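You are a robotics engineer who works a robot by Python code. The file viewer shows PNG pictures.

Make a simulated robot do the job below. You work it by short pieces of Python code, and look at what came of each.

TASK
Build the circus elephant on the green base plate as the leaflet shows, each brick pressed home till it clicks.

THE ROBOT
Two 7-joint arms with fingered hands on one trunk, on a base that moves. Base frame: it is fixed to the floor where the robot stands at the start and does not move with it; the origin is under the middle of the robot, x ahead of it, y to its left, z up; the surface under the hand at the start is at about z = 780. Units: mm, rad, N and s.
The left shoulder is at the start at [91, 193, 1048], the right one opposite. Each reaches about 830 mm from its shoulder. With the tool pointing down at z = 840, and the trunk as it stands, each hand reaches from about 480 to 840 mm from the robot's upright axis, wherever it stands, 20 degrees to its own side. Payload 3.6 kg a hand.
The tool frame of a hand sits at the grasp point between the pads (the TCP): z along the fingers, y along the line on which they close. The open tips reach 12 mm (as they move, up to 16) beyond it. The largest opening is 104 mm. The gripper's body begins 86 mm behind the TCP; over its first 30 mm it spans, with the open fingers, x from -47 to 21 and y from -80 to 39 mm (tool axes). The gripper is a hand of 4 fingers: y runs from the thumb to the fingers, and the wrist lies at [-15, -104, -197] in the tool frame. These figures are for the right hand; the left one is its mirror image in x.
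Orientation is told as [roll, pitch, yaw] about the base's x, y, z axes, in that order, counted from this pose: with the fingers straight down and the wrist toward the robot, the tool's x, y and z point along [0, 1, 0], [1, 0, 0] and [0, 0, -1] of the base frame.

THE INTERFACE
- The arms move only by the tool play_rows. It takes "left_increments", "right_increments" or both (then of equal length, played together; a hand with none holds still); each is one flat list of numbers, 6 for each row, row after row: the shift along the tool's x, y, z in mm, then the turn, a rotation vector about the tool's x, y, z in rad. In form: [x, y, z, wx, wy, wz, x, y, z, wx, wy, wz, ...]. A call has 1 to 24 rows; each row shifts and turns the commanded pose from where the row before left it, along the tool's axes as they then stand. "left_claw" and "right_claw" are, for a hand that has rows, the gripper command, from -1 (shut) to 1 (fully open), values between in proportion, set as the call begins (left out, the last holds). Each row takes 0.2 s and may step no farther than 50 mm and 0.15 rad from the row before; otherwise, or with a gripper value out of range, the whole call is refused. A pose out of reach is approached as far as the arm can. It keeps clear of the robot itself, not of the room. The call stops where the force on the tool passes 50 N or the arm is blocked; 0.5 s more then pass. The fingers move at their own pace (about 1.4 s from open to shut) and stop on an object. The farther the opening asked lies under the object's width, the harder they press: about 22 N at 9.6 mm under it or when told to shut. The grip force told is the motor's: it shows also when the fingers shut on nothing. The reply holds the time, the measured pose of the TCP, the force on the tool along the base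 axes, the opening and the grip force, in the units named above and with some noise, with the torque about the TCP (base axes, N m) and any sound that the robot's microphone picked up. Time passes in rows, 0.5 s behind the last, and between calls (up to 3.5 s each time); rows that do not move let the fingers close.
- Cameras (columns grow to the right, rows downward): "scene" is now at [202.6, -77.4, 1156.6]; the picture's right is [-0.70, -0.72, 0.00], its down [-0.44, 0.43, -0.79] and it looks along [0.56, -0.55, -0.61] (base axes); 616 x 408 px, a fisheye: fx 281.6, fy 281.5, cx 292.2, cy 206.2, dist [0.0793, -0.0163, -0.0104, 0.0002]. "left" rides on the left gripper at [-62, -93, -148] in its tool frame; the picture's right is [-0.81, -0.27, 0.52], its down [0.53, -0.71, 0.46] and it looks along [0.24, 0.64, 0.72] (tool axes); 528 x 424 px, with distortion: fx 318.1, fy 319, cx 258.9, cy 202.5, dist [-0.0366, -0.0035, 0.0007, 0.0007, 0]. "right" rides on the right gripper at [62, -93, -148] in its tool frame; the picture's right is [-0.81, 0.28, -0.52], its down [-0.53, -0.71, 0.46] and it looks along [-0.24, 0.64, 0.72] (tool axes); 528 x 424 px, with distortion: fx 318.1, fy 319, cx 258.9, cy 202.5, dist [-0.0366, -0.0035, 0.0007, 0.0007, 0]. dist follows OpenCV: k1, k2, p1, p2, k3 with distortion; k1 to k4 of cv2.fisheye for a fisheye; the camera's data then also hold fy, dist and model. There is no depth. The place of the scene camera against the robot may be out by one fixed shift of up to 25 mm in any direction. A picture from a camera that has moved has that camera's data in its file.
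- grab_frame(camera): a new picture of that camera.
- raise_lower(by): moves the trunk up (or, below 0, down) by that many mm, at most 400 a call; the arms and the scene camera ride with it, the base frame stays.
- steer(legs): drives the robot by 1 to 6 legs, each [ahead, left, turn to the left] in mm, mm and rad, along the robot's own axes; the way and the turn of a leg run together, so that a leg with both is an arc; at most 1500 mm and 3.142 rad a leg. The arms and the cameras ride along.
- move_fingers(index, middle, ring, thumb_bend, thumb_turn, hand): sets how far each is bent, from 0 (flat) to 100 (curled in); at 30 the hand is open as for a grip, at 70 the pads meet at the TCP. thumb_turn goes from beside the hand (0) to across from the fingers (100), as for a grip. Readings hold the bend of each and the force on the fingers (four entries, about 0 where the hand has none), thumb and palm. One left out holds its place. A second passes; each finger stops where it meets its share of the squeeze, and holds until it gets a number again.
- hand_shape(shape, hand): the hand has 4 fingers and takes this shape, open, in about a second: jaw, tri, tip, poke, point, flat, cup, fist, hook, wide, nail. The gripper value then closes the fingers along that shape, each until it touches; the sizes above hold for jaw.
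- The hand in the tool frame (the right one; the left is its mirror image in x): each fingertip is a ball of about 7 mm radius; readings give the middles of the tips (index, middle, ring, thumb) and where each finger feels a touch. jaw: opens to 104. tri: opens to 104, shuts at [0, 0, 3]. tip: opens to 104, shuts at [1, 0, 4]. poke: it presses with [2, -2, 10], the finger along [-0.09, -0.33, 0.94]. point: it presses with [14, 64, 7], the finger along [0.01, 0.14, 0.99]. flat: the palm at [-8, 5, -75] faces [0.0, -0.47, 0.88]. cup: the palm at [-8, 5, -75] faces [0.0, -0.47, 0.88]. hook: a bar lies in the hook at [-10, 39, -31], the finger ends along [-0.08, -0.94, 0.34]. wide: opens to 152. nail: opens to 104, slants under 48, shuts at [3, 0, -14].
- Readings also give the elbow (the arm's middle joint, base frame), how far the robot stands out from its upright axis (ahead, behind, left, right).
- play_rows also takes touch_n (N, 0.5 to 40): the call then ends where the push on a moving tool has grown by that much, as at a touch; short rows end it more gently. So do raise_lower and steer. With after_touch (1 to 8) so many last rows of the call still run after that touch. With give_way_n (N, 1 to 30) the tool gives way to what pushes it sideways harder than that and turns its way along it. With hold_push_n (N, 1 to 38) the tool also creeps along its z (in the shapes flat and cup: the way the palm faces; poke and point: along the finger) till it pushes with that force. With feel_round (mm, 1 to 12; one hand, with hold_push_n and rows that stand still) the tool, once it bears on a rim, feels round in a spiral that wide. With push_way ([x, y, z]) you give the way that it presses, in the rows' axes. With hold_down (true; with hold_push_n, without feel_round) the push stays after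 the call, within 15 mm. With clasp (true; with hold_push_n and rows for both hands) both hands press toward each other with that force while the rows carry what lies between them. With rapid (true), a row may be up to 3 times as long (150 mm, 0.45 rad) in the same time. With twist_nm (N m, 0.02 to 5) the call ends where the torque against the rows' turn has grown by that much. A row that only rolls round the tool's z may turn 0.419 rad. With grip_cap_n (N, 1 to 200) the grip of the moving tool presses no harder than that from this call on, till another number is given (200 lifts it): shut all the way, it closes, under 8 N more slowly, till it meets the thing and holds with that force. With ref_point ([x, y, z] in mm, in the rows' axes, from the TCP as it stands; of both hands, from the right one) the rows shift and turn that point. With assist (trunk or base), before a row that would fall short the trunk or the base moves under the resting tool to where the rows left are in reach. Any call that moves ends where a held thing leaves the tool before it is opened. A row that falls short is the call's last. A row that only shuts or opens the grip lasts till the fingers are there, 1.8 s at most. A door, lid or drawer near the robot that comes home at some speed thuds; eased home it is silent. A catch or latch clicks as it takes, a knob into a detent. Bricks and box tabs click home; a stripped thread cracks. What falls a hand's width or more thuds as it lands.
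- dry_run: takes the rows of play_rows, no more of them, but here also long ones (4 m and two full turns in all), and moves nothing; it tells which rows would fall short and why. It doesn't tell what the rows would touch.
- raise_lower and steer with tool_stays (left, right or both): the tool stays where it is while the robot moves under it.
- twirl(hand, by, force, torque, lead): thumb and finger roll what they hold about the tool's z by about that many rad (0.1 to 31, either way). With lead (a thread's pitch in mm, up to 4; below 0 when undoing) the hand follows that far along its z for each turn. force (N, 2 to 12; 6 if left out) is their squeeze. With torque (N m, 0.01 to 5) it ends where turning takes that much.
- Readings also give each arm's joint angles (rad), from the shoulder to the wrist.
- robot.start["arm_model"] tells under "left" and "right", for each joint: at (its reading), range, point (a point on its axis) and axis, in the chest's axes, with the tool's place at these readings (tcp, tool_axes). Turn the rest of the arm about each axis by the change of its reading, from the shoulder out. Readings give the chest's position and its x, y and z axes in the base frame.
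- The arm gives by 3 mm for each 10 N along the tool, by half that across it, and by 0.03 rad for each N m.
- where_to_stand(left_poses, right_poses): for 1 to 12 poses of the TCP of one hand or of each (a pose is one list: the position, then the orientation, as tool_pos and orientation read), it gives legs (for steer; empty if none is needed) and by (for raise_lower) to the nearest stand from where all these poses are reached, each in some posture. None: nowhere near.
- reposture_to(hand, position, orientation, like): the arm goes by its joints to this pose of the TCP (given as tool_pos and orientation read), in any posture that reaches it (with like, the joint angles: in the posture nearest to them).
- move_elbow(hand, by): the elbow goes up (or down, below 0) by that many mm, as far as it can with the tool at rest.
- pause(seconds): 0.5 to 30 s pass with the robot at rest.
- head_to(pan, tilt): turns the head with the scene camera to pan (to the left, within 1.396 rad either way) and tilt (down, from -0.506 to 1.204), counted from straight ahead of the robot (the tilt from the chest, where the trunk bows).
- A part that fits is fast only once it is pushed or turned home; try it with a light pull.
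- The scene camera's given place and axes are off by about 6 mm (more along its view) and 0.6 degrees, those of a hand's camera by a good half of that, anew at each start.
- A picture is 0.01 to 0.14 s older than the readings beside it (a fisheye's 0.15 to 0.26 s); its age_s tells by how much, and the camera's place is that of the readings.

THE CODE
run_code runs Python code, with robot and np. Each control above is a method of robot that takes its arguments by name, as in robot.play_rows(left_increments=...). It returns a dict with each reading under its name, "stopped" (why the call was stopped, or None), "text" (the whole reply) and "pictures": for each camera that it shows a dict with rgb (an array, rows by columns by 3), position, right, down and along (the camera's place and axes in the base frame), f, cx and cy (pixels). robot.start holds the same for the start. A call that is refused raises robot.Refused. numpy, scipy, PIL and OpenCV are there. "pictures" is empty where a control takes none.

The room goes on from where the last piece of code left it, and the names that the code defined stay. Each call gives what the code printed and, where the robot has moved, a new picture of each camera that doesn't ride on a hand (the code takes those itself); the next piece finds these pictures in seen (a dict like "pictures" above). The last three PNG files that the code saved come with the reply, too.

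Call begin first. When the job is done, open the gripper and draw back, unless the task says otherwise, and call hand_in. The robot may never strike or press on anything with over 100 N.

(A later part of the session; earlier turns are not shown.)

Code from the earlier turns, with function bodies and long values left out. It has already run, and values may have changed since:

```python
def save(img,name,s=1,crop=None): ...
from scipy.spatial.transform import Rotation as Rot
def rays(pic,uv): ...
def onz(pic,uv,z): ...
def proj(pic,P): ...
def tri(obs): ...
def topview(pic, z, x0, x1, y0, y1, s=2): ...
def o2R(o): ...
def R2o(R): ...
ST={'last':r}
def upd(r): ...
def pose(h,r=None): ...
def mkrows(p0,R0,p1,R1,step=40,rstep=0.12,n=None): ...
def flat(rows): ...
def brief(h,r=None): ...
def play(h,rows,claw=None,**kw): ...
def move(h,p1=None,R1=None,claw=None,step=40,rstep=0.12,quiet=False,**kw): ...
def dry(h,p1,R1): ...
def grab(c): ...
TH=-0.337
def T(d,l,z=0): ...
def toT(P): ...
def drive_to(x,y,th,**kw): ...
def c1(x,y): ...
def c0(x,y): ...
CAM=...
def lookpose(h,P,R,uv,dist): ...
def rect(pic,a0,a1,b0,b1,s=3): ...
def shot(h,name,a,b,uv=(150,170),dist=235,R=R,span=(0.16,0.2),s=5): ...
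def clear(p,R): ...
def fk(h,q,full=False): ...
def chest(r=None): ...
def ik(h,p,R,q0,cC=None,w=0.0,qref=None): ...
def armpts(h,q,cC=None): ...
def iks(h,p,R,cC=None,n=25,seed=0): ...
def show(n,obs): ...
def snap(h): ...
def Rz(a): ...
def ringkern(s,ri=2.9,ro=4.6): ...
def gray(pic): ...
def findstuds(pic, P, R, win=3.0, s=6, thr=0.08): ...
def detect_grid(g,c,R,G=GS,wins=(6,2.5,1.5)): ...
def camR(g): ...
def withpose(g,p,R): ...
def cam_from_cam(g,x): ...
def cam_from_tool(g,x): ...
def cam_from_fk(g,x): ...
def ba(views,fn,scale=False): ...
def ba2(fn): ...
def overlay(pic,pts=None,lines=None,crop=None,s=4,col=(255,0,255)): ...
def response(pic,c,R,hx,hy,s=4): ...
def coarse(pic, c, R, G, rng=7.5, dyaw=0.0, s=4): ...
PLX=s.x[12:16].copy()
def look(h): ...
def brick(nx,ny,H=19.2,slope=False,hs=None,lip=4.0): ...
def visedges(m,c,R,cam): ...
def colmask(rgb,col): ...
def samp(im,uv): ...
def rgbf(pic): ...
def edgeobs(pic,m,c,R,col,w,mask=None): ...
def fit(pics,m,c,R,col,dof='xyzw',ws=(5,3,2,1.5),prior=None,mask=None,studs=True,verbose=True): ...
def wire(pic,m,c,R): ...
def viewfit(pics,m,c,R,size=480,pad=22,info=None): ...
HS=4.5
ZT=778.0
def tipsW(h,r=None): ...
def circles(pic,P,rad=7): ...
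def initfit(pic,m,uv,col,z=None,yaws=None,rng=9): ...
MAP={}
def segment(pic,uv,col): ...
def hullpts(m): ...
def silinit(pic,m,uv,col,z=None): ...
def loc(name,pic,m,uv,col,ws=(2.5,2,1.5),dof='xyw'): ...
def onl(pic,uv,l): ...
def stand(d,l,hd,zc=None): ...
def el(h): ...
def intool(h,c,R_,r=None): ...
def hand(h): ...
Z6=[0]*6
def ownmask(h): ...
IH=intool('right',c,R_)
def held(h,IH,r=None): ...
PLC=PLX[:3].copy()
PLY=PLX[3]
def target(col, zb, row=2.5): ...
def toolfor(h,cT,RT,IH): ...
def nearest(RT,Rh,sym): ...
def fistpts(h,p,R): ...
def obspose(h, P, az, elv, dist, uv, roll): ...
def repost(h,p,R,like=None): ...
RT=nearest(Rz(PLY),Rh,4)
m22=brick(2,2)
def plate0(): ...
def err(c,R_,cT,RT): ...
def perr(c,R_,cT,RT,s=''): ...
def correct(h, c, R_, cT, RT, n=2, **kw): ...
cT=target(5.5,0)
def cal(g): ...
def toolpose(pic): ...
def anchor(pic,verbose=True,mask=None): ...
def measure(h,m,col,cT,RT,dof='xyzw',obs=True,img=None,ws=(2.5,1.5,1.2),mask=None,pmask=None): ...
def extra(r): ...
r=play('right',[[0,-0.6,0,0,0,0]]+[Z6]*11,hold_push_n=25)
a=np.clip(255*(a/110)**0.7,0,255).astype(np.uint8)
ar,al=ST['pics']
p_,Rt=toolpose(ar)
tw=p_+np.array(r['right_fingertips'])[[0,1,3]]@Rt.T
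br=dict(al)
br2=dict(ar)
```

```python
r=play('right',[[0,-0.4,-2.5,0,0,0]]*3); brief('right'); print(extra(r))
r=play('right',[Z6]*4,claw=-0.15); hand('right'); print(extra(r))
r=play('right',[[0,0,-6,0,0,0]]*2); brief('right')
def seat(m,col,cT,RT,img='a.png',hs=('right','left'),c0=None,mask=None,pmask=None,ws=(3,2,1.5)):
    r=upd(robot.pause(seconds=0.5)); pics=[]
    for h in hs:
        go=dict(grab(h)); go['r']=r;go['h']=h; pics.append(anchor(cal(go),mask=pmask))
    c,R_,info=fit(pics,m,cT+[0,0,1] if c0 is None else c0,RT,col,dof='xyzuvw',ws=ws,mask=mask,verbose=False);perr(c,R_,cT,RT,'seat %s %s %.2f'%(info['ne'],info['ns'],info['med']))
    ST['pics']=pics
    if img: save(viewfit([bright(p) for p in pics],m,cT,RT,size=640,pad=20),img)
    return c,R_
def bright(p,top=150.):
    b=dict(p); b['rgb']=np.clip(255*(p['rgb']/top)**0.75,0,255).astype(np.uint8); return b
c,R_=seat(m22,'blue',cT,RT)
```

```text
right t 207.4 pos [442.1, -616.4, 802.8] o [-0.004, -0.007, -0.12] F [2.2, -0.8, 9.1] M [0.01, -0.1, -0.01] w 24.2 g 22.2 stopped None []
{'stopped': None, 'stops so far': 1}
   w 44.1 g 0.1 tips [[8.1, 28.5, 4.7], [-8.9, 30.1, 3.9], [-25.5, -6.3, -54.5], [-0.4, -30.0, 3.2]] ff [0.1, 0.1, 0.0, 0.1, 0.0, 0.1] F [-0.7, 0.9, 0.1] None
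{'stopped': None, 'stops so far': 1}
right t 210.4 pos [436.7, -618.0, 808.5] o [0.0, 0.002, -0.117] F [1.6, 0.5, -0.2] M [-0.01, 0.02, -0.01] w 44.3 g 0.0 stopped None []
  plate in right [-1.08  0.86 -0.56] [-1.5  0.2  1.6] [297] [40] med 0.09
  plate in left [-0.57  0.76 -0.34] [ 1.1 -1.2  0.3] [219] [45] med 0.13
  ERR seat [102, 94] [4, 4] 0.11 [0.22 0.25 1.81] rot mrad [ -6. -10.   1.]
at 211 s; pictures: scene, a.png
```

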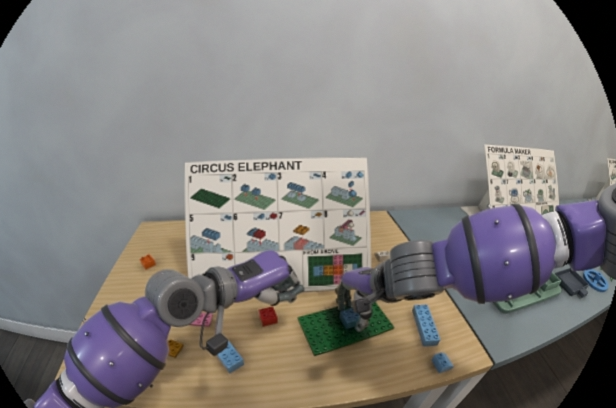

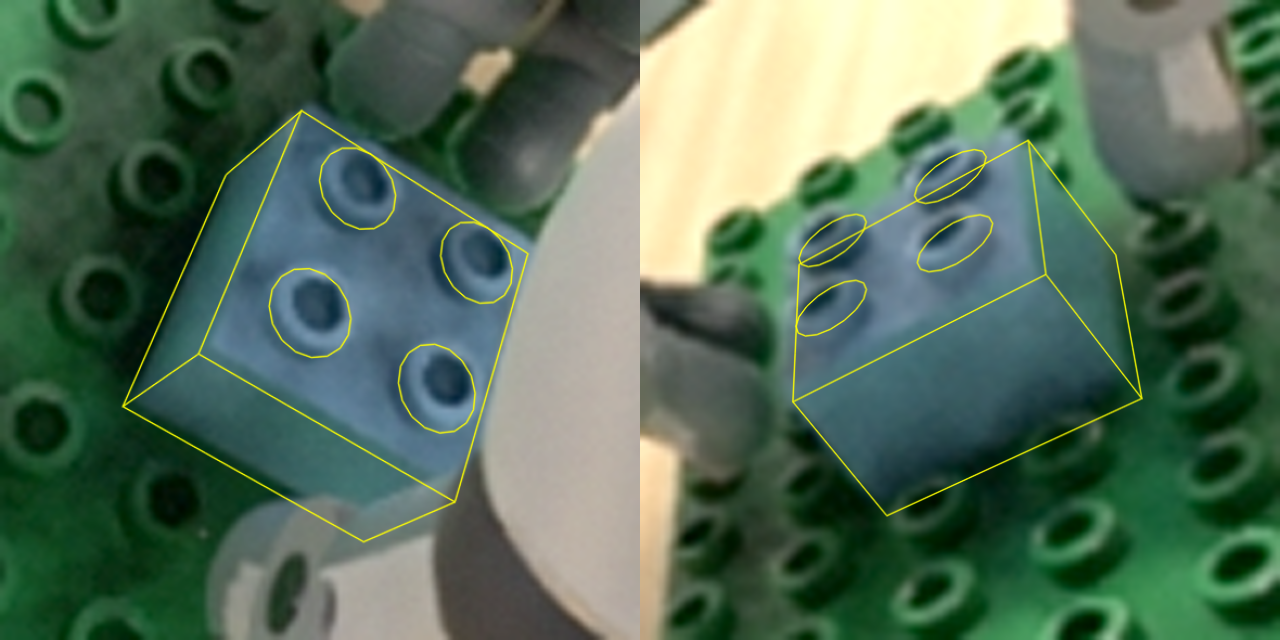

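```python
r=play('right',[[0,0,-20,0,0,0]]*2)
r=upd(robot.hand_shape(shape='poke',hand='right')); hand('right')
Rw=o2R([0,0,PLY+np.pi/2])
tip=np.array(r['right_fingertips'][0]); print(tip)
top=cT+[0,0,19.2+HS+1.8]
move('right',top+[0,0,7+6]-Rw@tip,Rw,step=15)
def tipcheck(h,k,tgt,img='a.png'):
    g=look(h);a=anchor(g); o='left' if h=='right' else 'right'
    go=dict(grab(o)); go['r']=ST['last'];go['h']=o; b=anchor(cal(go))
    p_,Rt=toolpose(a); tw=p_+np.array(ST['last'][h+'_fingertips'])[k]@Rt.T
    print('  tips-target',(tw-tgt)@Rz(PLY))
    if img:
        o=[]
        for pic in(a,b):
            u=proj(pic,tgt)[0];u=np.clip(u,60,[468,364]); o.append(overlay(bright(pic),None,circles(pic,tw),(int(u[0])-60,int(u[1])-60,int(u[0])+60,int(u[1])+60),5))
        save(np.hstack(o),img)
    return tw
tw=tipcheck('right',[0],top)
```

```text
w 0.1 g 0.1 tips [[1.6, 5.3, 4.3], [-9.2, -3.6, -44.2], [-24.5, -6.9, -47.3], [10.3, 2.5, -38.0]] ff [0.0, 0.0, 0.0, 0.0, 0.0, 0.0] F [-0.5, -0.4, -0.2] None
[1.6 5.3 4.3]
right t 214.1 pos [432.9, -619.9, 826.9] o [-0.001, 0.001, -0.128] F [0.5, -0.6, 0.0] M [0.02, 0.03, 0.03] w 0.1 g 0.0 stopped None []
  plate in right [ 0.11  0.67 -0.58] [-1.1 -0.3  0.4] [302] [44] med 0.08
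  plate in left [-0.56  0.89 -0.24] [ 1.2 -1.2  0.7] [253] [53] med 0.13
  tips-target [[ 0.46 -6.1  14.79]]
at 215 s; pictures: scene, a.png
```

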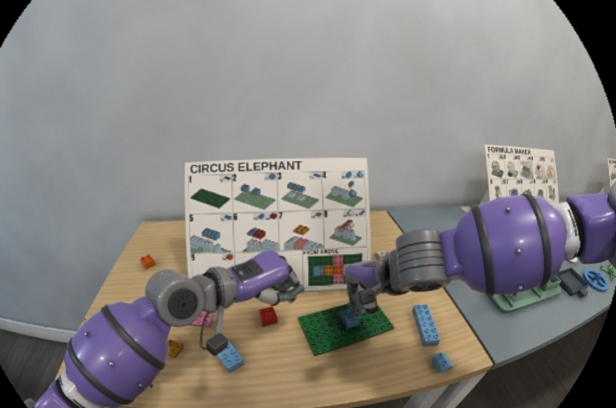

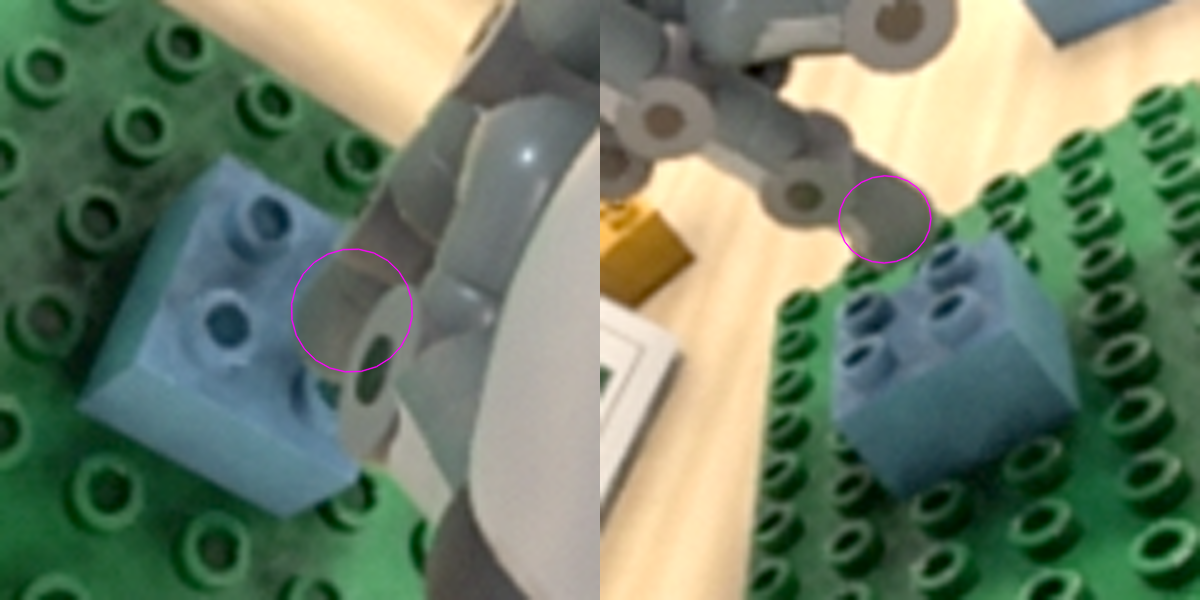

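```python
def shift(h,dW,n=2,**kw):
    p_,Rt=pose(h); d=Rt.T@np.array(dW,float)/n
    return play(h,[list(d)+[0,0,0]]*n,**kw)
d=top-tw[0]; d[2]=0
shift('right',d); hand('right')
r=shift('right',[0,0,-16],n=10,touch_n=3); brief('right'); hand('right')
tw=tipcheck('right',[0],top,img=None)
r=play('right',[Z6]*12,hold_push_n=22,push_way=[0,0,1]); brief('right'); print(extra(r),r.get('right_mean force'),r.get('right_touch')); hand('right')
tw=tipcheck('right',[0],top)
```

```text
w 0.1 g 0.1 tips [[1.9, 0.2, 3.5], [-9.1, -4.0, -46.1], [-25.1, -7.2, -54.5], [5.8, -3.6, -40.2]] ff [0.1, 0.0, 0.0, 0.0, 0.0, 0.0] F [-0.2, 0.6, -0.6] None
right t 217.7 pos [439.0, -618.0, 818.8] o [-0.001, 0.001, -0.127] F [-0.6, 0.5, 1.1] M [-0.01, -0.03, -0.04] w 0.1 g 0.1 stopped stopped in row 9 (right hand): the force on the tool changed by as much as was asked; the commanded pose now lies on the row's line, as far along as the tool got []
   w 0.1 g 0.1 tips [[1.9, 0.2, 3.5], [-9.1, -4.0, -46.1], [-25.1, -7.2, -54.5], [5.8, -3.6, -40.2]] ff [1.5, 0.1, 0.1, 0.1, 0.0, 0.0] F [-0.6, 0.5, 1.1] stopped in row 9 (right hand): the force on the tool changed by as much as was asked; the commanded pose now lies on the row's line, as far along as the tool got
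  plate in right [ 0.21  1.56 -0.35] [-0.4 -0.4  1.7] [295] [44] med 0.08
  plate in left [-0.14  0.7  -0.25] [ 1.4 -0.5  0.7] [251] [53] med 0.14
  tips-target [[-0.44 -0.06  5.35]]
right t 220.8 pos [440.9, -620.3, 815.1] o [0.0, -0.012, -0.127] F [-2.1, -4.4, 22.0] M [0.07, -0.01, -0.01] w 0.1 g 0.0 stopped None [('heard', 'click')]
{'stopped': None, 'heard': 'click', 'stops so far': 1} [-0.7, -4.15, 19.07] [[5.3, 1.0, 9.9], None, None, None]
   w 0.1 g 0.0 tips [[2.8, -2.9, 1.2], [-9.1, -4.0, -46.1], [-25.1, -7.2, -54.5], [5.8, -3.6, -40.2]] ff [21.8, 0.1, 0.0, 0.0, 0.0, 0.0] F [-2.1, -4.4, 22.0] None
  plate in right [-0.26  0.73 -0.29] [-0.3 -0.7  1.2] [299] [44] med 0.09
  plate in left [-1.26  0.02  0.6 ] [ 0.8 -0.4  0.1] [262] [51] med 0.14
  tips-target [[-1.78 -1.17  2.95]]
at 221 s; pictures: scene, a.png
```

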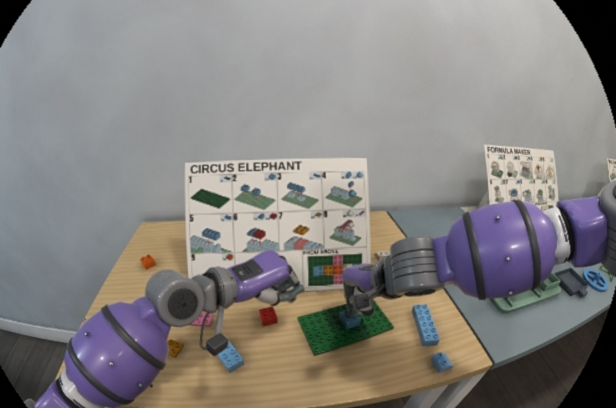

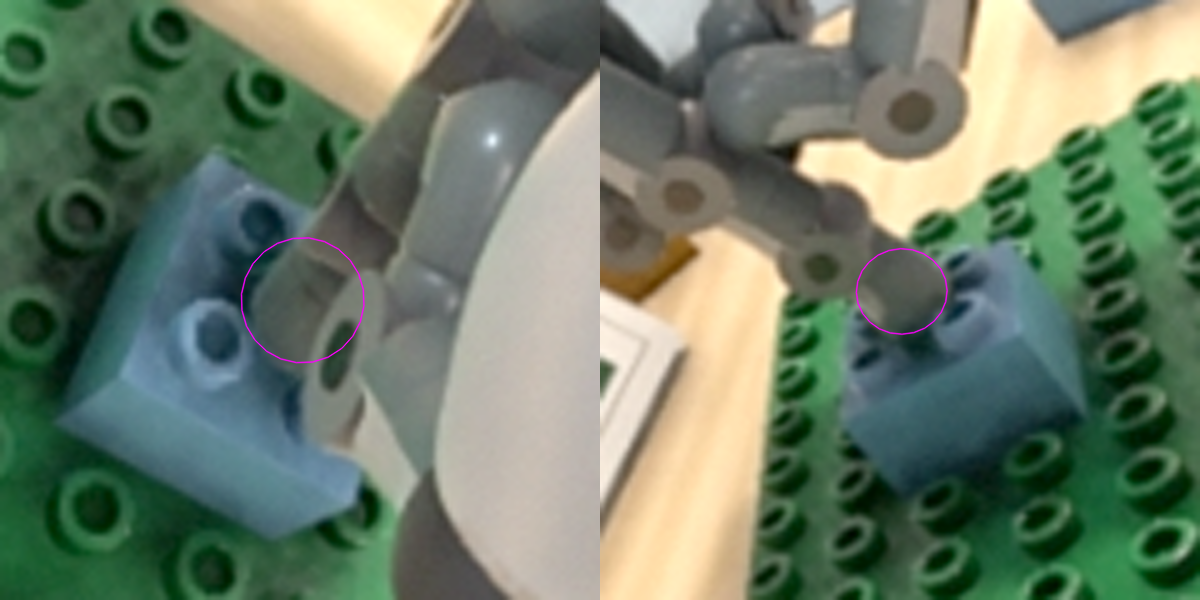

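```python
shift('right',[0,0,14],n=4); r=shift('right',[0,0,35]+Rz(PLY)@[15,0,0],n=3); print(extra(r))
c,R_=seat(m22,'blue',cT,RT)
```

```text
{'stopped': None, 'stops so far': 1}
  plate in right [ 8.23 -1.5   0.09] [-0.   0.4  7.6] [288] [53] med 0.08
  plate in left [ 7.94 -2.08 -0.  ] [-0.  -0.4  6.7] [275] [55] med 0.14
  ERR seat [92, 117] [4, 4] 0.11 [0.06 0.29 0.17] rot mrad [14.  0.  1.]
at 224 s; pictures: scene, a.png
```

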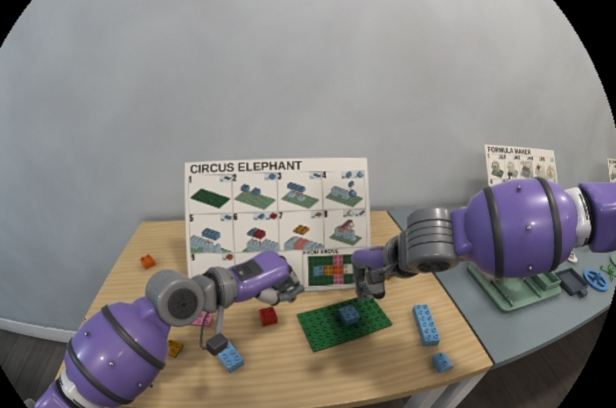

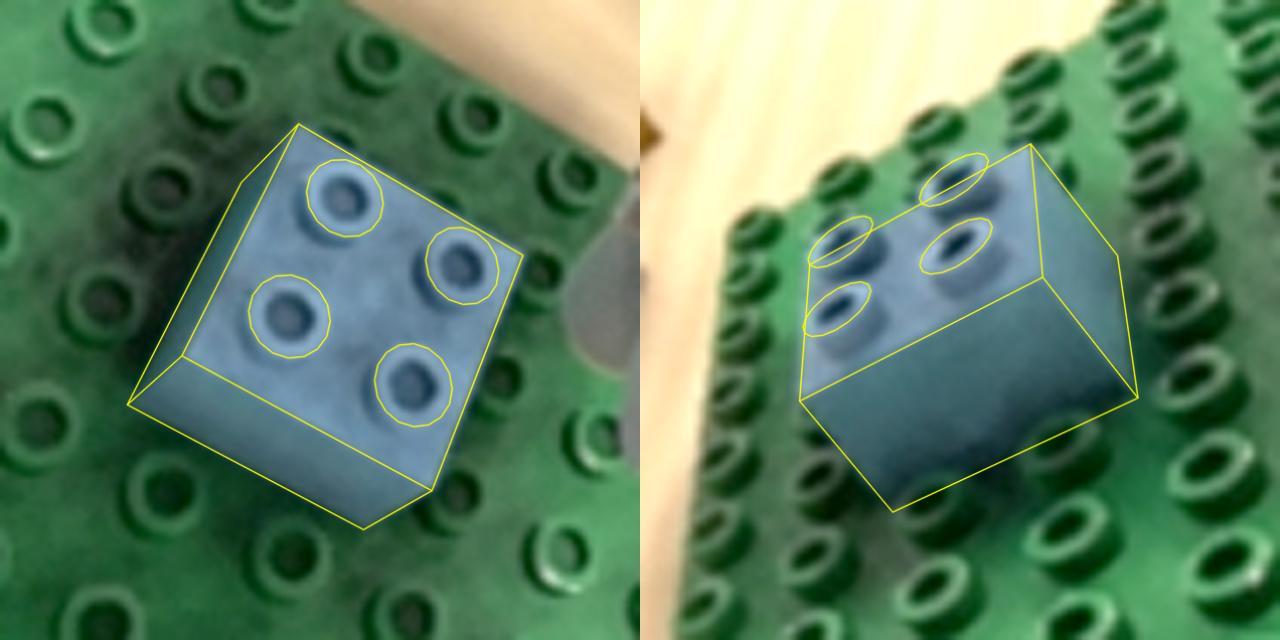

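```python
def replate(pics):
    global PLC,PLY
    cs=[];ys=[]
    for p in pics:
        D,t=p['D']; cs.append(D.T@(PLC-t)); Rr=D.T@Rz(PLY); ys.append(np.arctan2(Rr[1,0],Rr[0,0]))
    c=np.mean(cs,0); c[2]=PLC[2]; PLC=c; PLY=float(np.mean(ys)); print('plate now',PLC,toT(PLC),round(PLY,4),'moved',PLC-PLX[:3])
replate(ST['pics'])
Sx=dict(seen['scene'])
# scene camera shift from the plate's corners
cs=PLC+(np.array([[-88,-48,-4.5],[-88,48,-4.5],[88,-48,-4.5]]))@Rz(PLY).T
print(proj(Sx,cs))
Sx['position']=Sx['position']+[0,0,20]; print(proj(Sx,cs))
r=ST['last']; L=[]
for h in('left','right'):
    A,p_,Rt=armpts(h,r[h+'_joint angles']); E=A[3];W=A[5]
    print(np.linalg.norm(E-A[1]),np.linalg.norm(W-E),Rt.T@(A[5]-p_),Rt.T@(A[6]-p_))
    L+=circles(Sx,[W],45)+circles(Sx,[W+(E-W)*0.38],62)+circles(Sx,[E],60)+circles(Sx,[p_+Rt@CAM[h]['p']],18)+[proj(Sx,np.linspace(W,E,6))]
save(overlay(Sx,proj(Sx,cs),L,(0,120,616,408),2.5),'a.png')
```

```text
plate now [ 448.29 -612.3   788.72] [ 180.17 -570.84  788.72] -1.6906 moved [ 8.08 -1.79  0.  ]
[[312.66 347.48]
 [295.67 309.82]
 [393.84 320.08]]
[[312.13 353.32]
 [295.59 316.02]
 [391.65 326.17]]
313.3982785537924 289.4057204111353 [  15.   -104.49 -197.23] [  14.98  -71.39 -153.34]
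313.37149823875 289.47465788204045 [ -15.   -104.39 -197.26] [ -15.    -71.32 -153.35]
at 224 s; pictures: a.png
```

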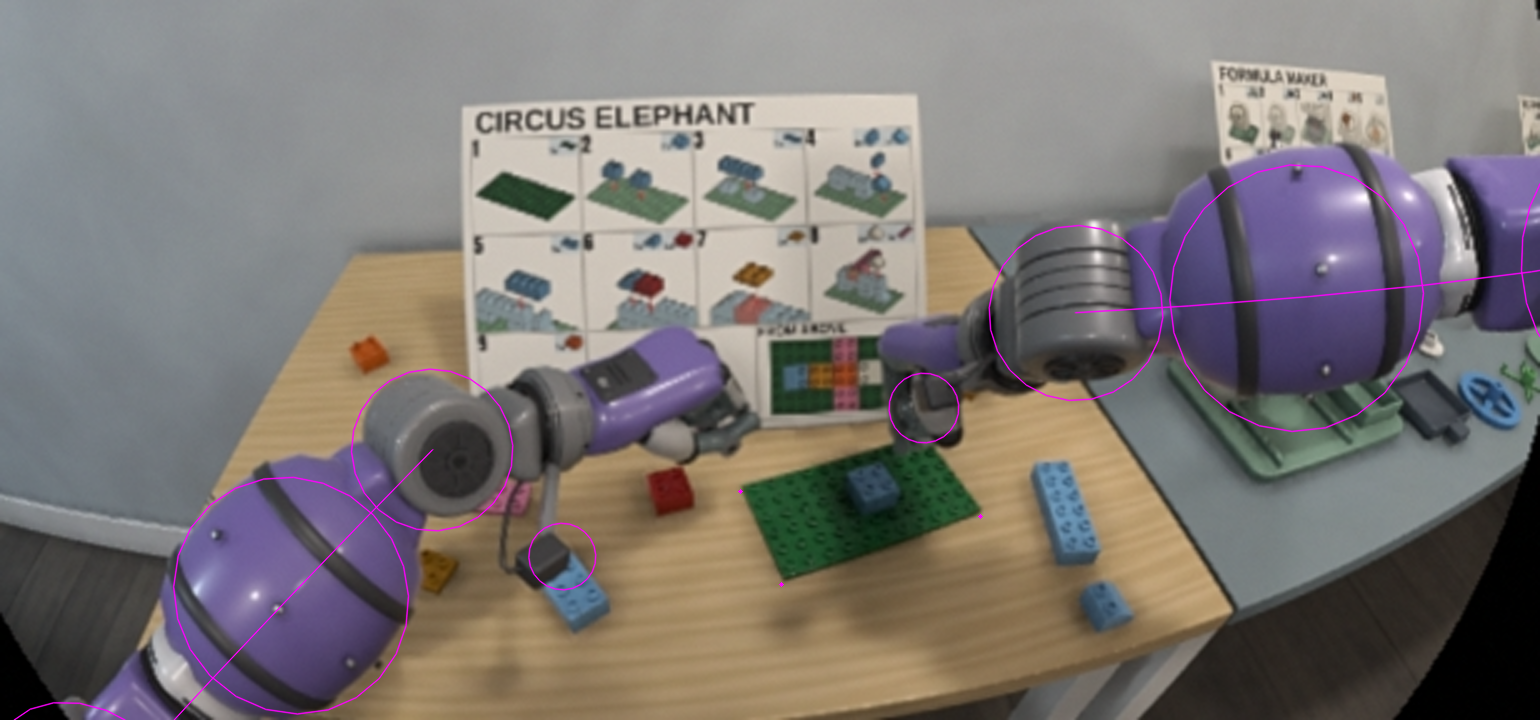

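```python
def boxpts():
    P=[]
    for a in np.linspace(0,1,44):
        for b in np.linspace(0,1,32):
            P.append([292+b*143-a*10,-238-a*434,776+b*269])
    for l_ in np.linspace(-326,-582,26):
        for b in np.linspace(0,1,22): P.append([459-b*57+(l_+326)*0.02,l_,781+b*205])
    for l_ in np.linspace(-245,-666,40): P.append([475+(l_+245)*0.028,l_,782])
    return np.array(P)
OB=boxpts(); WALL=636
def spheres(h,q,cC=None):
    A,p_,Rt=armpts(h,q,cC); S_,E,W=A[1],A[3],A[5]; sx=1 if h=='right' else -1
    sp=[('wrist',W,46),('flange',A[6],42)]+[('fore%.1f'%t,W+(E-W)*t,r_) for t,r_ in[(0.3,59),(0.4,64),(0.5,59),(0.7,48),(0.85,55)]]+[('elbow',E,72)]+[('up%.1f'%t,E+(S_-E)*t,68) for t in(0.3,0.6,1.0)]
    sp.append(('cam',p_+Rt@(CAM[h]['p']-12*CAM[h]['along']),21))
    for n_,v,r_ in [('palm1',(-12,-40,-115),38),('palm2',(-12,5,-80),36),('knuckle',(-10,35,-55),26),('ring',(-30,20,-45),16),('thumb',(5,-45,-50),22),('idx',(9,38,-8),11),('mid',(-9,38,-8),11),('tht',(0,-36,-3),12)]:
        sp.append((n_,p_+Rt@(np.array(v,float)*[sx,1,1]),r_))
    return [(n_,toT(c),r_) for n_,c,r_ in sp]
def clearance(h,q=None,cC=None,dl=0,verbose=True):
    q=ST['last'][h+'_joint angles'] if q is None else q
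    sp=spheres(h,q,cC)
    a=sorted((float(np.linalg.norm(OB-(c+[0,dl,0]),axis=1).min()-r_),n_) for n_,c,r_ in sp); w=sorted((float(WALL-c[0]-r_),n_) for n_,c,r_ in sp)
    if verbose: print('   leaflet',[(round(x),n_) for x,n_ in a[:3]],'wall',[(round(x),n_) for x,n_ in w[:3]])
    return a[0][0],w[0][0]
cb=MAP['b22'][0]; yb=TH-1.321; Rb=o2R([0,0,yb])
for d,l,hd in [(160,185,-np.pi/2),(220,185,-np.pi/2),(280,185,-np.pi/2),(160,185,-np.pi/2+0.25)]:
    cC=stand(d,l,TH+hd); print(d,l,hd)
    sols=iks('left',cb+[0,0,19],Rb,cC,n=30)
    out=[]
    for q in sols:
        A=armpts('left',q,cC)[0]; out.append((toT(A[3]),q,clearance('left',q,cC,verbose=False)))
    out.sort(key=lambda t:t[0][2])
    for o in out[::2]: print('  ',o[0],o[1],np.round(o[2]))
```

```text
160 185 -1.5707963267948966
   [ 483.32 -134.73  955.77] [ 1.47  0.46 -0.2   0.9   0.38 -1.15  0.12] [27. 40.]
   [ 516.03 -128.5   980.39] [ 1.55  0.62 -0.61  0.9  -2.48  1.06 -2.84] [27. 40.]
   [ 524.47 -127.77  990.86] [ 1.59  0.66 -0.75  0.9   0.75 -1.03  0.35] [27. 40.]
   [ 532.21 -127.74 1003.38] [ 1.65  0.7  -0.91  0.9   0.84 -0.98  0.4 ] [27. 32.]
   [ 542.63 -130.12 1031.53] [ 1.79  0.75 -1.27  0.9   1.04 -0.87  0.5 ] [27. 21.]
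   [ 352.55 -205.96 1072.56] [ 2.05 -0.08  1.87  0.9   1.92  0.78  2.32] [-44.  40.]
   [ 542.81 -139.89 1077.28] [-1.09  2.39  1.28  0.9   1.38 -0.68  0.6 ] [27. 21.]
   [ 358.99 -207.2  1088.92] [ 2.12 -0.05  2.03  0.9  -1.34 -0.7  -0.86] [-45.  40.]
   [ 515.95 -159.73 1125.49] [ 2.3   0.62 -2.54  0.9  -1.23  0.43 -2.58] [27. 40.]
   [ 514.29 -160.64 1127.02] [-0.84  2.53  0.58  0.9  -1.2   0.42 -2.59] [27. 40.]
   [ 395.91 -203.44 1131.9 ] [2.29 0.1  2.52 0.9  1.29 0.45 2.3 ] [-22.  40.]
220 185 -1.5707963267948966
   [ 475.78 -141.94  925.9 ] [ 1.41  0.21  0.11  1.05  0.03 -1.26  0.04] [27. 40.]
   [ 553.   -130.47  957.91] [ 1.48  0.53 -0.53  1.05  0.5  -1.17  0.41] [27. 11.]
   [ 579.18 -131.1   989.78] [ 1.6   0.65 -0.89  1.05  0.71 -1.07  0.57] [ 27. -15.]
   [ 588.15 -132.97 1008.37] [ 1.69  0.69 -1.09  1.05 -2.32  1.01 -2.5 ] [ 27. -24.]
   [ 596.62 -141.45 1057.16] [ 1.94  0.73 -1.61  1.05  1.07 -0.84  0.79] [ 27. -33.]
   [ 593.35 -147.51 1081.75] [-1.07  2.42  1.27  1.05  1.21 -0.75  0.85] [ 27. -29.]
   [ 371.41 -205.41 1105.64] [ 2.18 -0.2   2.11  1.05 -1.37 -0.63 -0.86] [-39.  40.]
   [ 573.39 -161.39 1124.24] [-0.86  2.52  0.79  1.05 -1.66  0.55 -2.21] [27. -9.]
   [ 570.57 -162.84 1127.82] [-0.85  2.53  0.75  1.05  1.52 -0.53  0.93] [27. -7.]
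   [ 406.96 -205.44 1145.03] [ 2.33 -0.06  2.51  1.05  1.41  0.4   2.27] [-14.  40.]
   [ 408.03 -205.35 1145.81] [ 2.34 -0.06  2.52  1.05  1.4   0.4   2.28] [-14.  40.]
280 185 -1.5707963267948966
   [ 541.65 -136.97  921.44] [ 1.39  0.25 -0.18  1.13  0.13 -1.3   0.3 ] [27. 22.]
   [ 551.88 -136.5   925.09] [ 1.4   0.29 -0.25  1.13  0.19 -1.3   0.35] [27. 12.]
   [ 628.23 -143.28 1000.22] [ 1.68  0.62 -1.09  1.13 -2.42  1.1  -2.37] [ 27. -64.]
   [ 631.09 -144.54 1007.73] [ 1.71  0.63 -1.16  1.13 -2.39  1.08 -2.34] [ 27. -67.]
   [ 638.25 -151.62 1044.77] [ 1.89  0.66 -1.51  1.13 -2.22  0.96 -2.22] [ 27. -74.]
   [ 636.14 -158.4  1075.06] [-1.1   2.49  1.34  1.13  1.06 -0.85  1.01] [ 27. -72.]
   [ 629.2  -164.38 1098.9 ] [-0.99  2.52  1.11  1.13 -1.96  0.76 -2.06] [ 27. -65.]
   [ 626.   -166.35 1106.2 ] [-0.95  2.54  1.04  1.13  1.21 -0.73  1.09] [ 27. -62.]
   [ 409.24 -200.1  1139.24] [ 2.31 -0.26  2.39  1.13  1.55  0.43  2.34] [-15.  40.]
   [ 418.75 -200.8  1147.94] [ 2.34 -0.22  2.48  1.13 -1.67 -0.38 -0.8 ] [-9. 40.]
   [ 422.71 -200.99 1151.09] [ 2.35 -0.2   2.51  1.13  1.43  0.36  2.35] [-6. 40.]
   [ 424.72 -201.07 1152.61] [ 2.36 -0.19  2.53  1.13  1.41  0.35  2.36] [-5. 40.]
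160 185 -1.3207963267948966
at 224 s; pictures: none, as the robot has not moved
```

```python
move('left',T(100,-350,960),quiet=True)
move('left',T(30,-250,1000),o2R([0,0,TH-0.2]));el('left')
move('right',T(60,-660,960),quiet=True)
move('right',T(-60,-700,1000),o2R([0,0,TH+0.3]));el('right')
r=upd(robot.hand_shape(shape='tri',hand='right'))
r=upd(robot.hand_shape(shape='tri',hand='left'))
r=upd(robot.raise_lower(by=-50)); print(r['chest position'],r['stands out'],r['left_tool_pos'],r['right_tool_pos'])
P=T(-450,-430); drive_to(P[0],P[1],TH)
P=T(-450,450); drive_to(P[0],P[1],TH)
r=upd(robot.head_to(pan=1.2,tilt=0.3))
```

```text
left t 227.9 pos [412.4, -259.8, 1000.5] o [-0.003, 0.002, -0.538] F [-0.7, 0.8, 0.6] M [0.03, 0.0, 0.0] w 0.0 g 0.1 stopped None []
   tcp [  29.75 -250.03 1000.5 ] elbow [-152.9    13.61 1038.1 ] wrist [ -68.52 -214.25 1197.12] q [1.71, 0.843, -0.705, 2.347, 1.162, -1.791, 0.892]
right t 230.3 pos [234.2, -659.7, 984.3] o [0.001, -0.002, -0.074] F [0.3, -0.1, 0.1] M [0.02, -0.01, 0.04] w 0.1 g 0.1 stopped None []
   tcp [  -6.2  -686.36  984.3 ] elbow [-285.25 -922.09 1065.6 ] wrist [-103.9  -729.16 1181.93] q [-0.035, 1.347, 1.042, 2.515, 1.436, -1.445, 0.611]
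[15.3, -302.3, 1071.7] [527.0, 286.0, 475.0, 569.0] [412.4, -259.9, 950.0] [236.7, -660.8, 928.8]
[-100.9, -270.1, -0.336] None
[183.3, 568.7, -0.318] None
at 247 s; pictures: scene
```

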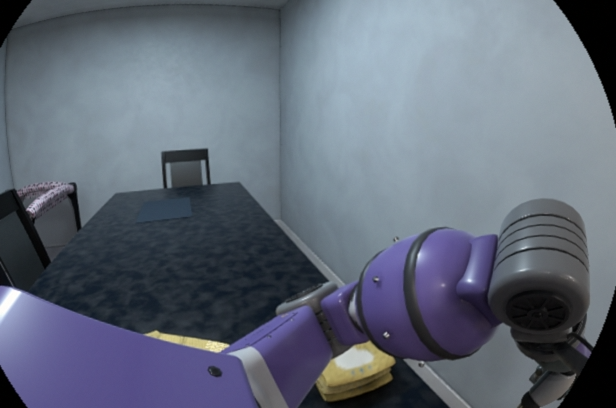

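```python
P=T(-450,350); drive_to(P[0],P[1],TH)
move('left',T(120,420,1050),o2R([0,-0.2,TH]));el('left')
r=upd(robot.head_to(pan=1.25,tilt=0.6)); Sx=dict(grab('scene')); Sx['position']=Sx['position']+[0,0,17]
save(Sx['rgb'],'a.png',2)
```

```text
[157.7, 466.2, -0.339] None
left t 252.5 pos [717.1, 344.1, 1051.1] o [0.003, -0.195, -0.338] F [-0.9, 0.3, 0.0] M [-0.02, 0.01, 0.0] w 97.1 g 0.1 stopped None []
   tcp [ 117.62  420.65 1051.1 ] elbow [ -78.47  680.32 1083.1 ] wrist [ -22.51  434.72 1224.7 ] q [2.201, 0.532, -1.037, 1.925, 0.93, -1.819, 1.115]
at 255 s; pictures: scene, a.png
```

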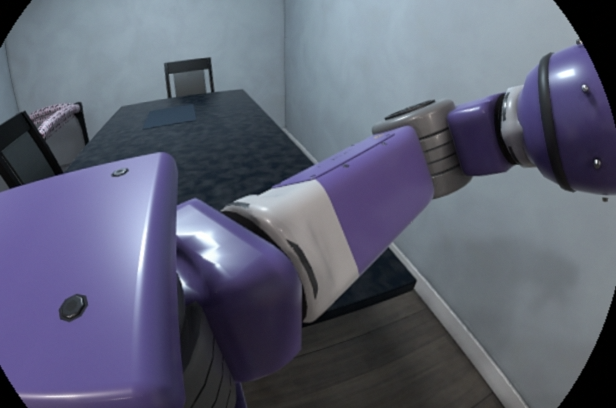

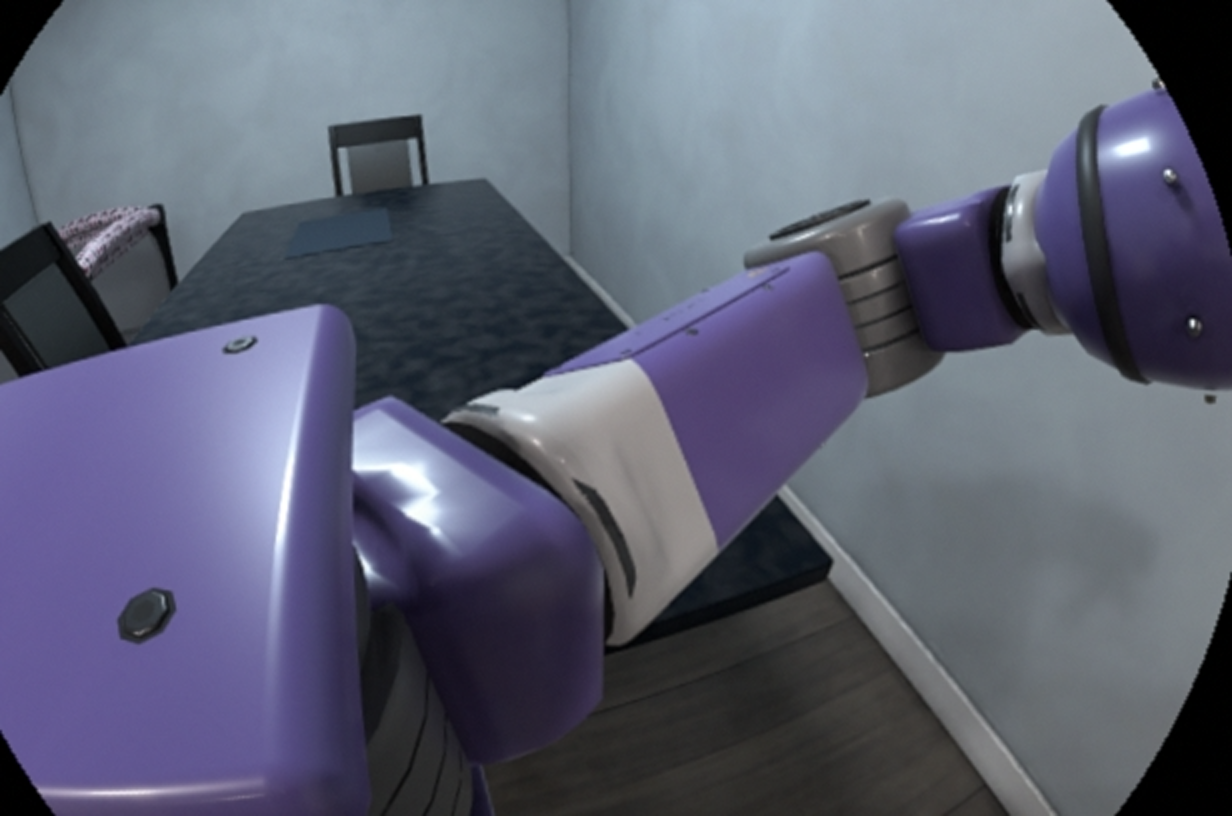

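```python
for z in(720,760): print(toT(onz(Sx,[(416,280)],z)[0]),toT(onz(Sx,[(320,315)],z)[0]))
for uv in[(414,289),(500,400)]: print('wall foot',toT(onz(Sx,[uv],0)[0]))
print(ST['last']['stands out'])
```

```text
[ 97.55 743.05 720.  ] [-141.25  738.28  720.  ]
[ 64.54 718.89 760.  ] [-154.01  714.53  760.  ]
wall foot [ 639.58 1127.94    0.  ]
wall foot [645.98 396.07   0.  ]
[639.0, 286.0, 402.0, 570.0]
at 255 s; pictures: none, as the robot has not moved
```

```python
WALL=640
move('left',T(100,560,1000),o2R([0,0,TH+0.25]));el('left')
P=T(-450,330); drive_to(P[0],P[1],TH-np.pi/2)
print(toT(ST['last']['left_tool_pos']),toT(ST['last']['right_tool_pos']))
P=T(-200,400); drive_to(P[0],P[1],TH-np.pi/2)
r=upd(robot.head_to(pan=0.5,tilt=0.4)); el('left'); el('right'); print(r['stands out'])
```

```text
left t 258.0 pos [747.5, 479.9, 997.9] o [0.0, -0.002, -0.089] F [0.5, -0.2, 0.2] M [-0.01, -0.01, -0.03] w 97.1 g 0.0 stopped None []
   tcp [101.41 558.87 997.9 ] elbow [-137.43  766.36 1061.6 ] wrist [  -1.52  548.04 1193.79] q [2.129, 0.871, -1.042, 1.962, 1.082, -1.824, 1.133]
[150.6, 444.4, -1.909] None
[-239.32 -221.81  997.5 ] [-743.61  -38.76  928.  ]
[416.0, 425.9, -1.911] None
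   tcp [  15.37 -151.54  999.4 ] elbow [ 219.06   90.31 1060.6 ] wrist [   3.97  -44.37 1195.17] q [2.131, 0.869, -1.044, 1.962, 1.08, -1.826, 1.133]
   tcp [-488.96   31.92  927.2 ] elbow [-688.23  305.52  974.9 ] wrist [-520.26  124.7  1128.72] q [0.415, 1.26, 0.691, 2.512, 1.415, -1.611, 0.593]
[625.0, 286.0, 489.0, 570.0]
at 268 s; pictures: scene
```

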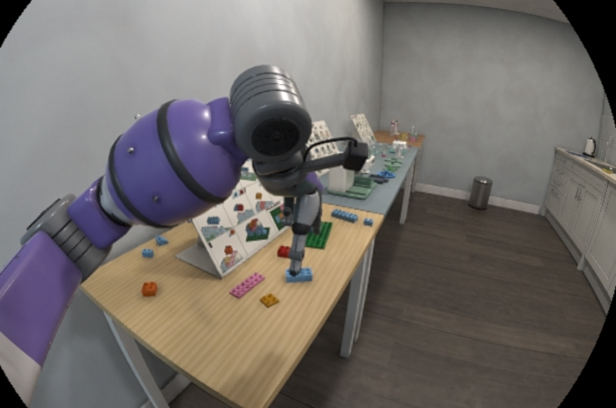

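```python
move('left',T(100,-100,930),o2R([0,0,TH-1.3]),claw=0.1);el('left')
P=T(-40,420); drive_to(P[0],P[1],TH-np.pi/2)
move('left',T(370,-60,890),o2R([0,0,TH-1.3]));el('left');clearance('left')
g=look('left'); save(g['rgb'],'a.png',1.5)
```

```text
left t 271.2 pos [528.1, -139.6, 929.5] o [0.001, 0.0, -1.642] F [0.3, 1.3, 0.0] M [-0.02, -0.02, 0.01] w 53.0 g 0.0 stopped None []
   tcp [ 99.19 -98.33 929.5 ] elbow [ 291.27  191.16 1038.3 ] wrist [  86.35    6.47 1126.25] q [1.894, 1.258, -0.998, 2.197, 1.086, -1.592, 1.1]
[567.6, 399.0, -1.91] None
left t 275.4 pos [794.4, -191.6, 892.2] o [0.0, 0.004, -1.636] F [-0.1, 0.5, -0.9] M [0.03, 0.01, 0.04] w 57.5 g 0.0 stopped None []
   tcp [367.71 -59.35 892.2 ] elbow [ 465.95  309.27 1065.8 ] wrist [ 356.33   44.35 1088.95] q [1.719, 1.595, -1.012, 2.08, 1.166, -1.194, 0.836]
   leaflet [(121, 'knuckle'), (129, 'idx'), (135, 'mid')] wall [(102, 'elbow'), (135, 'fore0.8'), (159, 'fore0.7')]
at 276 s; pictures: scene, a.png
```

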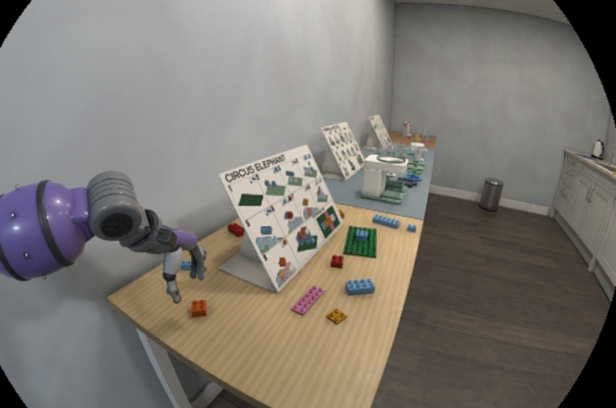

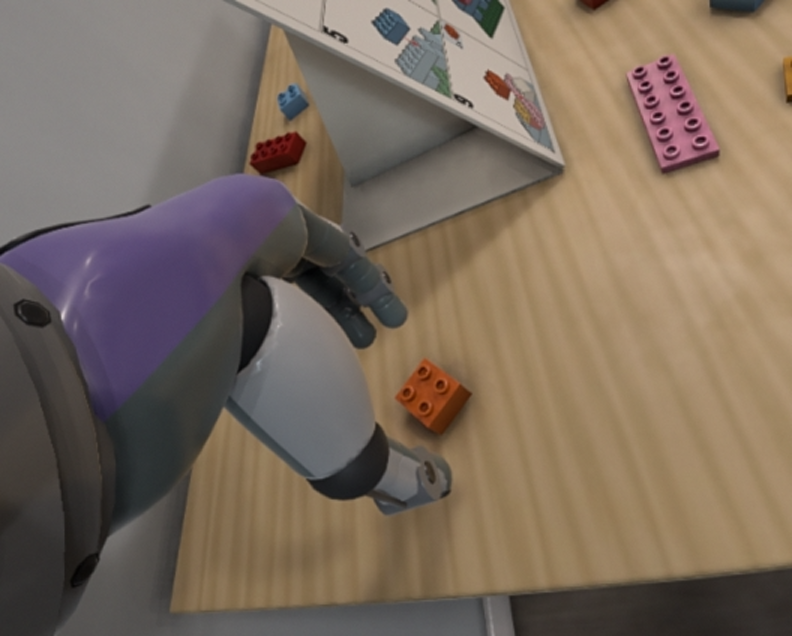

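```python
def yawof(R): return float(np.arctan2(R[1,0],R[0,0]))
def wrap(a): return (a+np.pi)%(2*np.pi)-np.pi
def inhand(pic,c,R_):
    p_,Rt=toolpose(pic); return Rt.T@(c-p_),Rt.T@R_
def relmove(h,pic,p1,R1,n=None,**kw):
    p_,Rt=toolpose(pic); return play(h,mkrows(p_,Rt,np.array(p1,float),R1,step=12,rstep=0.08,n=n),**kw)
def approach(h,m,col,c,R_,dyaw,off=(0,0,0),gz=17.2,claw=0.1,hover=40,img='a.png',mask=None,ws=(3,2,1.5)):
    # tool yaw = brick yaw + dyaw ; off in the brick's frame
    gp=lambda c,R_,z:(c+R_@np.array(off,float)+[0,0,z],o2R([0,0,yawof(R_)+dyaw]))
    mk=mask or ownmask(h)
    r=move(h,*gp(c,R_,hover),claw=claw,quiet=True,step=25)
    assert not r['stopped'],r['stopped']
    g=look(h); c,R_,info=fit([g],m,c,R_,col,dof='xyw',ws=(5,)+ws,mask=mk)
    assert info['ne'][0]>25
    r=relmove(h,g,*gp(c,R_,gz+3),touch_n=3)
    assert not r['stopped'],r['stopped']
    g=look(h); c,R_,info=fit([g],m,c,R_,col,dof='xyw',ws=ws,mask=mk)
    r=relmove(h,g,*gp(c,R_,gz),n=2,touch_n=3)
    g=look(h); c,R_,info=fit([g],m,c,R_,col,dof='xyw',ws=ws,mask=mk)
    ih=inhand(g,c,R_); print('  in tool',ih[0],'yaw err %.3f'%wrap(yawof(R_)+dyaw-R2o(toolpose(g)[1])[2]),r['stopped'],r[h+'_wrist_force'])
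    if img: save(viewfit([bright(g)],m,c,R_,size=600,pad=35),img)
    return c,R_
def grip(h,m,col,c,R_,pre=-0.2,cap=200,img='b.png',mask=None):
    global IH
    if pre is not None: play(h,[Z6]*2,claw=pre)
    play(h,[Z6],claw=-1,grip_cap_n=5); hand(h)
    if cap>5: play(h,[Z6]*3,claw=-1,grip_cap_n=cap); hand(h)
    g=look(h); c,R_,info=fit([g],m,c,R_,col,dof='xyw',ws=(4,2.5,1.5),mask=mask or ownmask(h))
    IH=inhand(g,c,R_); print('  IH',IH[0],Rot.from_matrix(IH[1]).as_euler('xyz').round(3),ST['last'].get(h+'_touch'))
    if img: save(viewfit([bright(g)],m,c,R_,size=600,pad=35),img)
    return c,R_
ims=[]; c,R_=loc('orange',g,m22,(287,264),'orange')
k=min(range(-4,5),key=lambda k:abs(yawof(R_)+k*np.pi/2-(TH-1.3))); dy=k*np.pi/2; print(yawof(R_)+dy-TH)
c,R_=approach('left',m22,'orange',c,R_,dy); el('left')
c,R_=grip('left',m22,'orange',c,R_)
```

```text
orange [ 809.22 -238.82  778.  ] [397.31 -99.02 778.  ] yaw -2.756 relTH -2.419 [110] [4] 0.13 sil 1.47
-0.847988515472134
fit [ 810.4  -238.01  778.  ] rpy [0.0, 0.0, -2.749] [84] [3] med 0.18 sd [0.09 0.08 0.09]
fit [ 811.36 -237.57  778.  ] rpy [0.0, 0.0, -2.743] [75] [2] med 0.14 sd [0.09 0.1  0.09]
fit [ 811.   -237.72  778.  ] rpy [0.0, 0.0, -2.745] [78] [2] med 0.11 sd [0.08 0.08 0.08]
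  in tool [ 0.43 -0.53 17.16] yaw err 0.003 None [-0.2, 0.4, 0.1]
   tcp [398.42 -97.12 795.  ] elbow [ 451.23  253.88 1018.7 ] wrist [340.61 -10.04 992.53] q [1.571, 1.374, -1.094, 1.901, 0.792, -1.307, 1.349]
   w 28.8 g 4.4 tips [[-8.8, 19.4, 4.4], [8.9, 21.2, 3.3], [24.8, -7.4, -57.0], [-0.1, -23.0, 3.2]] ff [1.7, 1.7, 0.0, 0.0, 3.5, 0.0] F [0.9, -0.1, -0.3] None
   w 25.0 g 21.8 tips [[-8.2, 20.6, 4.7], [8.6, 21.2, 3.3], [25.1, -5.4, -64.9], [-0.4, -21.7, 2.9]] ff [10.6, 9.8, 0.1, 0.0, 20.2, 0.1] F [0.2, -0.4, 0.1] None
fit [ 811.59 -238.63  778.  ] rpy [0.0, 0.0, -2.743] [78] [2] med 0.11 sd [0.08 0.09 0.09]
  IH [ 0.63  0.53 17.19] [ 3.14 -0.    3.14] [[-8.6, 15.7, 3.6], [9.3, 14.5, 3.4], None, [0.3, -15.9, 2.9]]
at 285 s; pictures: scene, a.png, b.png
```

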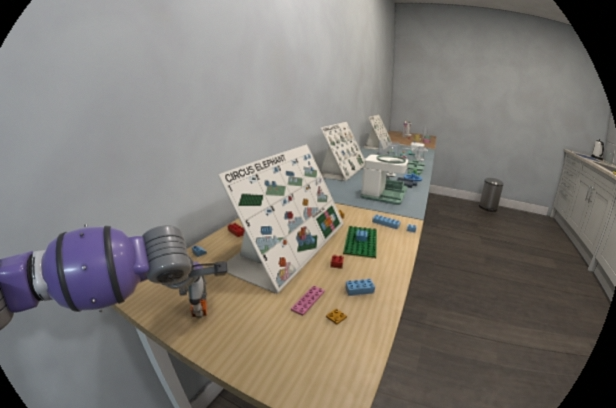

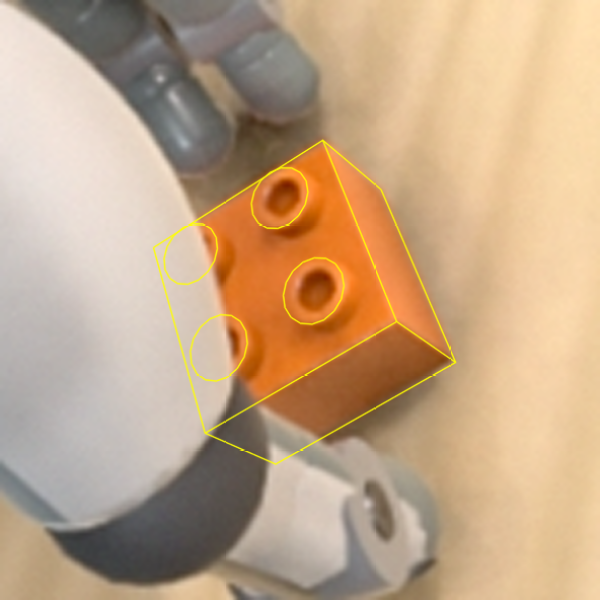

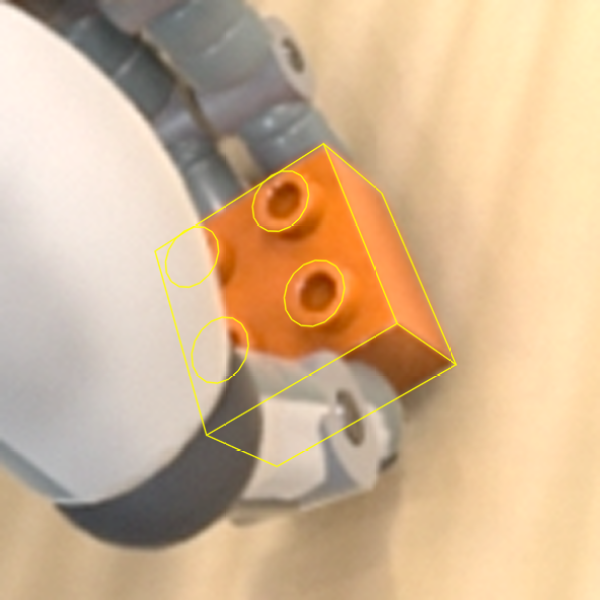

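```python
def putdown(h,pos,yaw_tool,claw=0.05,lift=60):
    Rt=o2R([0,0,yaw_tool]); p=np.array([pos[0],pos[1],ZT])-Rt@IH[0]
    r=move(h,p+[0,0,45],Rt,quiet=True,step=30); assert not r['stopped'],r['stopped']
    r=move(h,p+[0,0,5],Rt,quiet=True,step=15,touch_n=4)
    if not r['stopped']: r=shift(h,[0,0,-9],n=9,touch_n=2.5)
    brief(h)
    play(h,[Z6]*4,claw=claw); hand(h)
    r=shift(h,[0,0,lift],n=4); print(extra(r))
shift('left',[0,0,50],n=4)
putdown('left',T(235,-110),TH-1.36); el('left')
Rl=o2R([0,0,TH-1.14])
move('left',T(400,-100,870),Rl,quiet=True);el('left');clearance('left')
move('left',T(510,-150,860),Rl,quiet=True);el('left');clearance('left')
g=look('left'); save(g['rgb'],'a.png',1.5)
```

```text
left t 291.7 pos [653.8, -193.2, 794.8] o [0.004, 0.001, -1.698] F [0.3, -0.1, 0.1] M [0.0, 0.02, -0.03] w 25.1 g 22.0 stopped stopped in row 8 (left hand): the force on the tool changed by as much as was asked; the commanded pose now lies on the row's line, as far along as the tool got []
   w 53.9 g 0.2 tips [[-8.8, 33.8, 3.7], [9.4, 33.4, 4.1], [25.7, -7.0, -55.2], [0.9, -35.8, 3.1]] ff [0.1, 0.0, 0.0, 0.1, 0.0, 0.0] F [0.1, -0.6, -0.2] None
{'stopped': None, 'stops so far': 1}
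   tcp [ 236.51 -108.6   854.9 ] elbow [ 429.18  200.38 1007.1 ] wrist [ 228.51   -3.68 1051.88] q [1.723, 1.175, -1.059, 2.114, 0.895, -1.431, 1.091]
   tcp [397.63 -96.97 867.6 ] elbow [ 461.97  277.67 1047.4 ] wrist [ 369.96    4.35 1064.39] q [1.634, 1.471, -0.97, 1.909, 1.037, -1.225, 0.932]
   leaflet [(97, 'knuckle'), (105, 'idx'), (108, 'palm2')] wall [(107, 'elbow'), (137, 'fore0.8'), (158, 'fore0.7')]
   tcp [ 511.46 -151.5   861.8 ] elbow [ 448.93  235.06 1029.8 ] wrist [ 481.06  -48.23 1058.25] q [1.707, 1.319, -0.97, 1.346, 1.145, -1.094, 0.473]
   leaflet [(103, 'idx'), (114, 'mid'), (120, 'palm2')] wall [(77, 'ring'), (78, 'knuckle'), (79, 'palm2')]
at 298 s; pictures: scene, a.png
```

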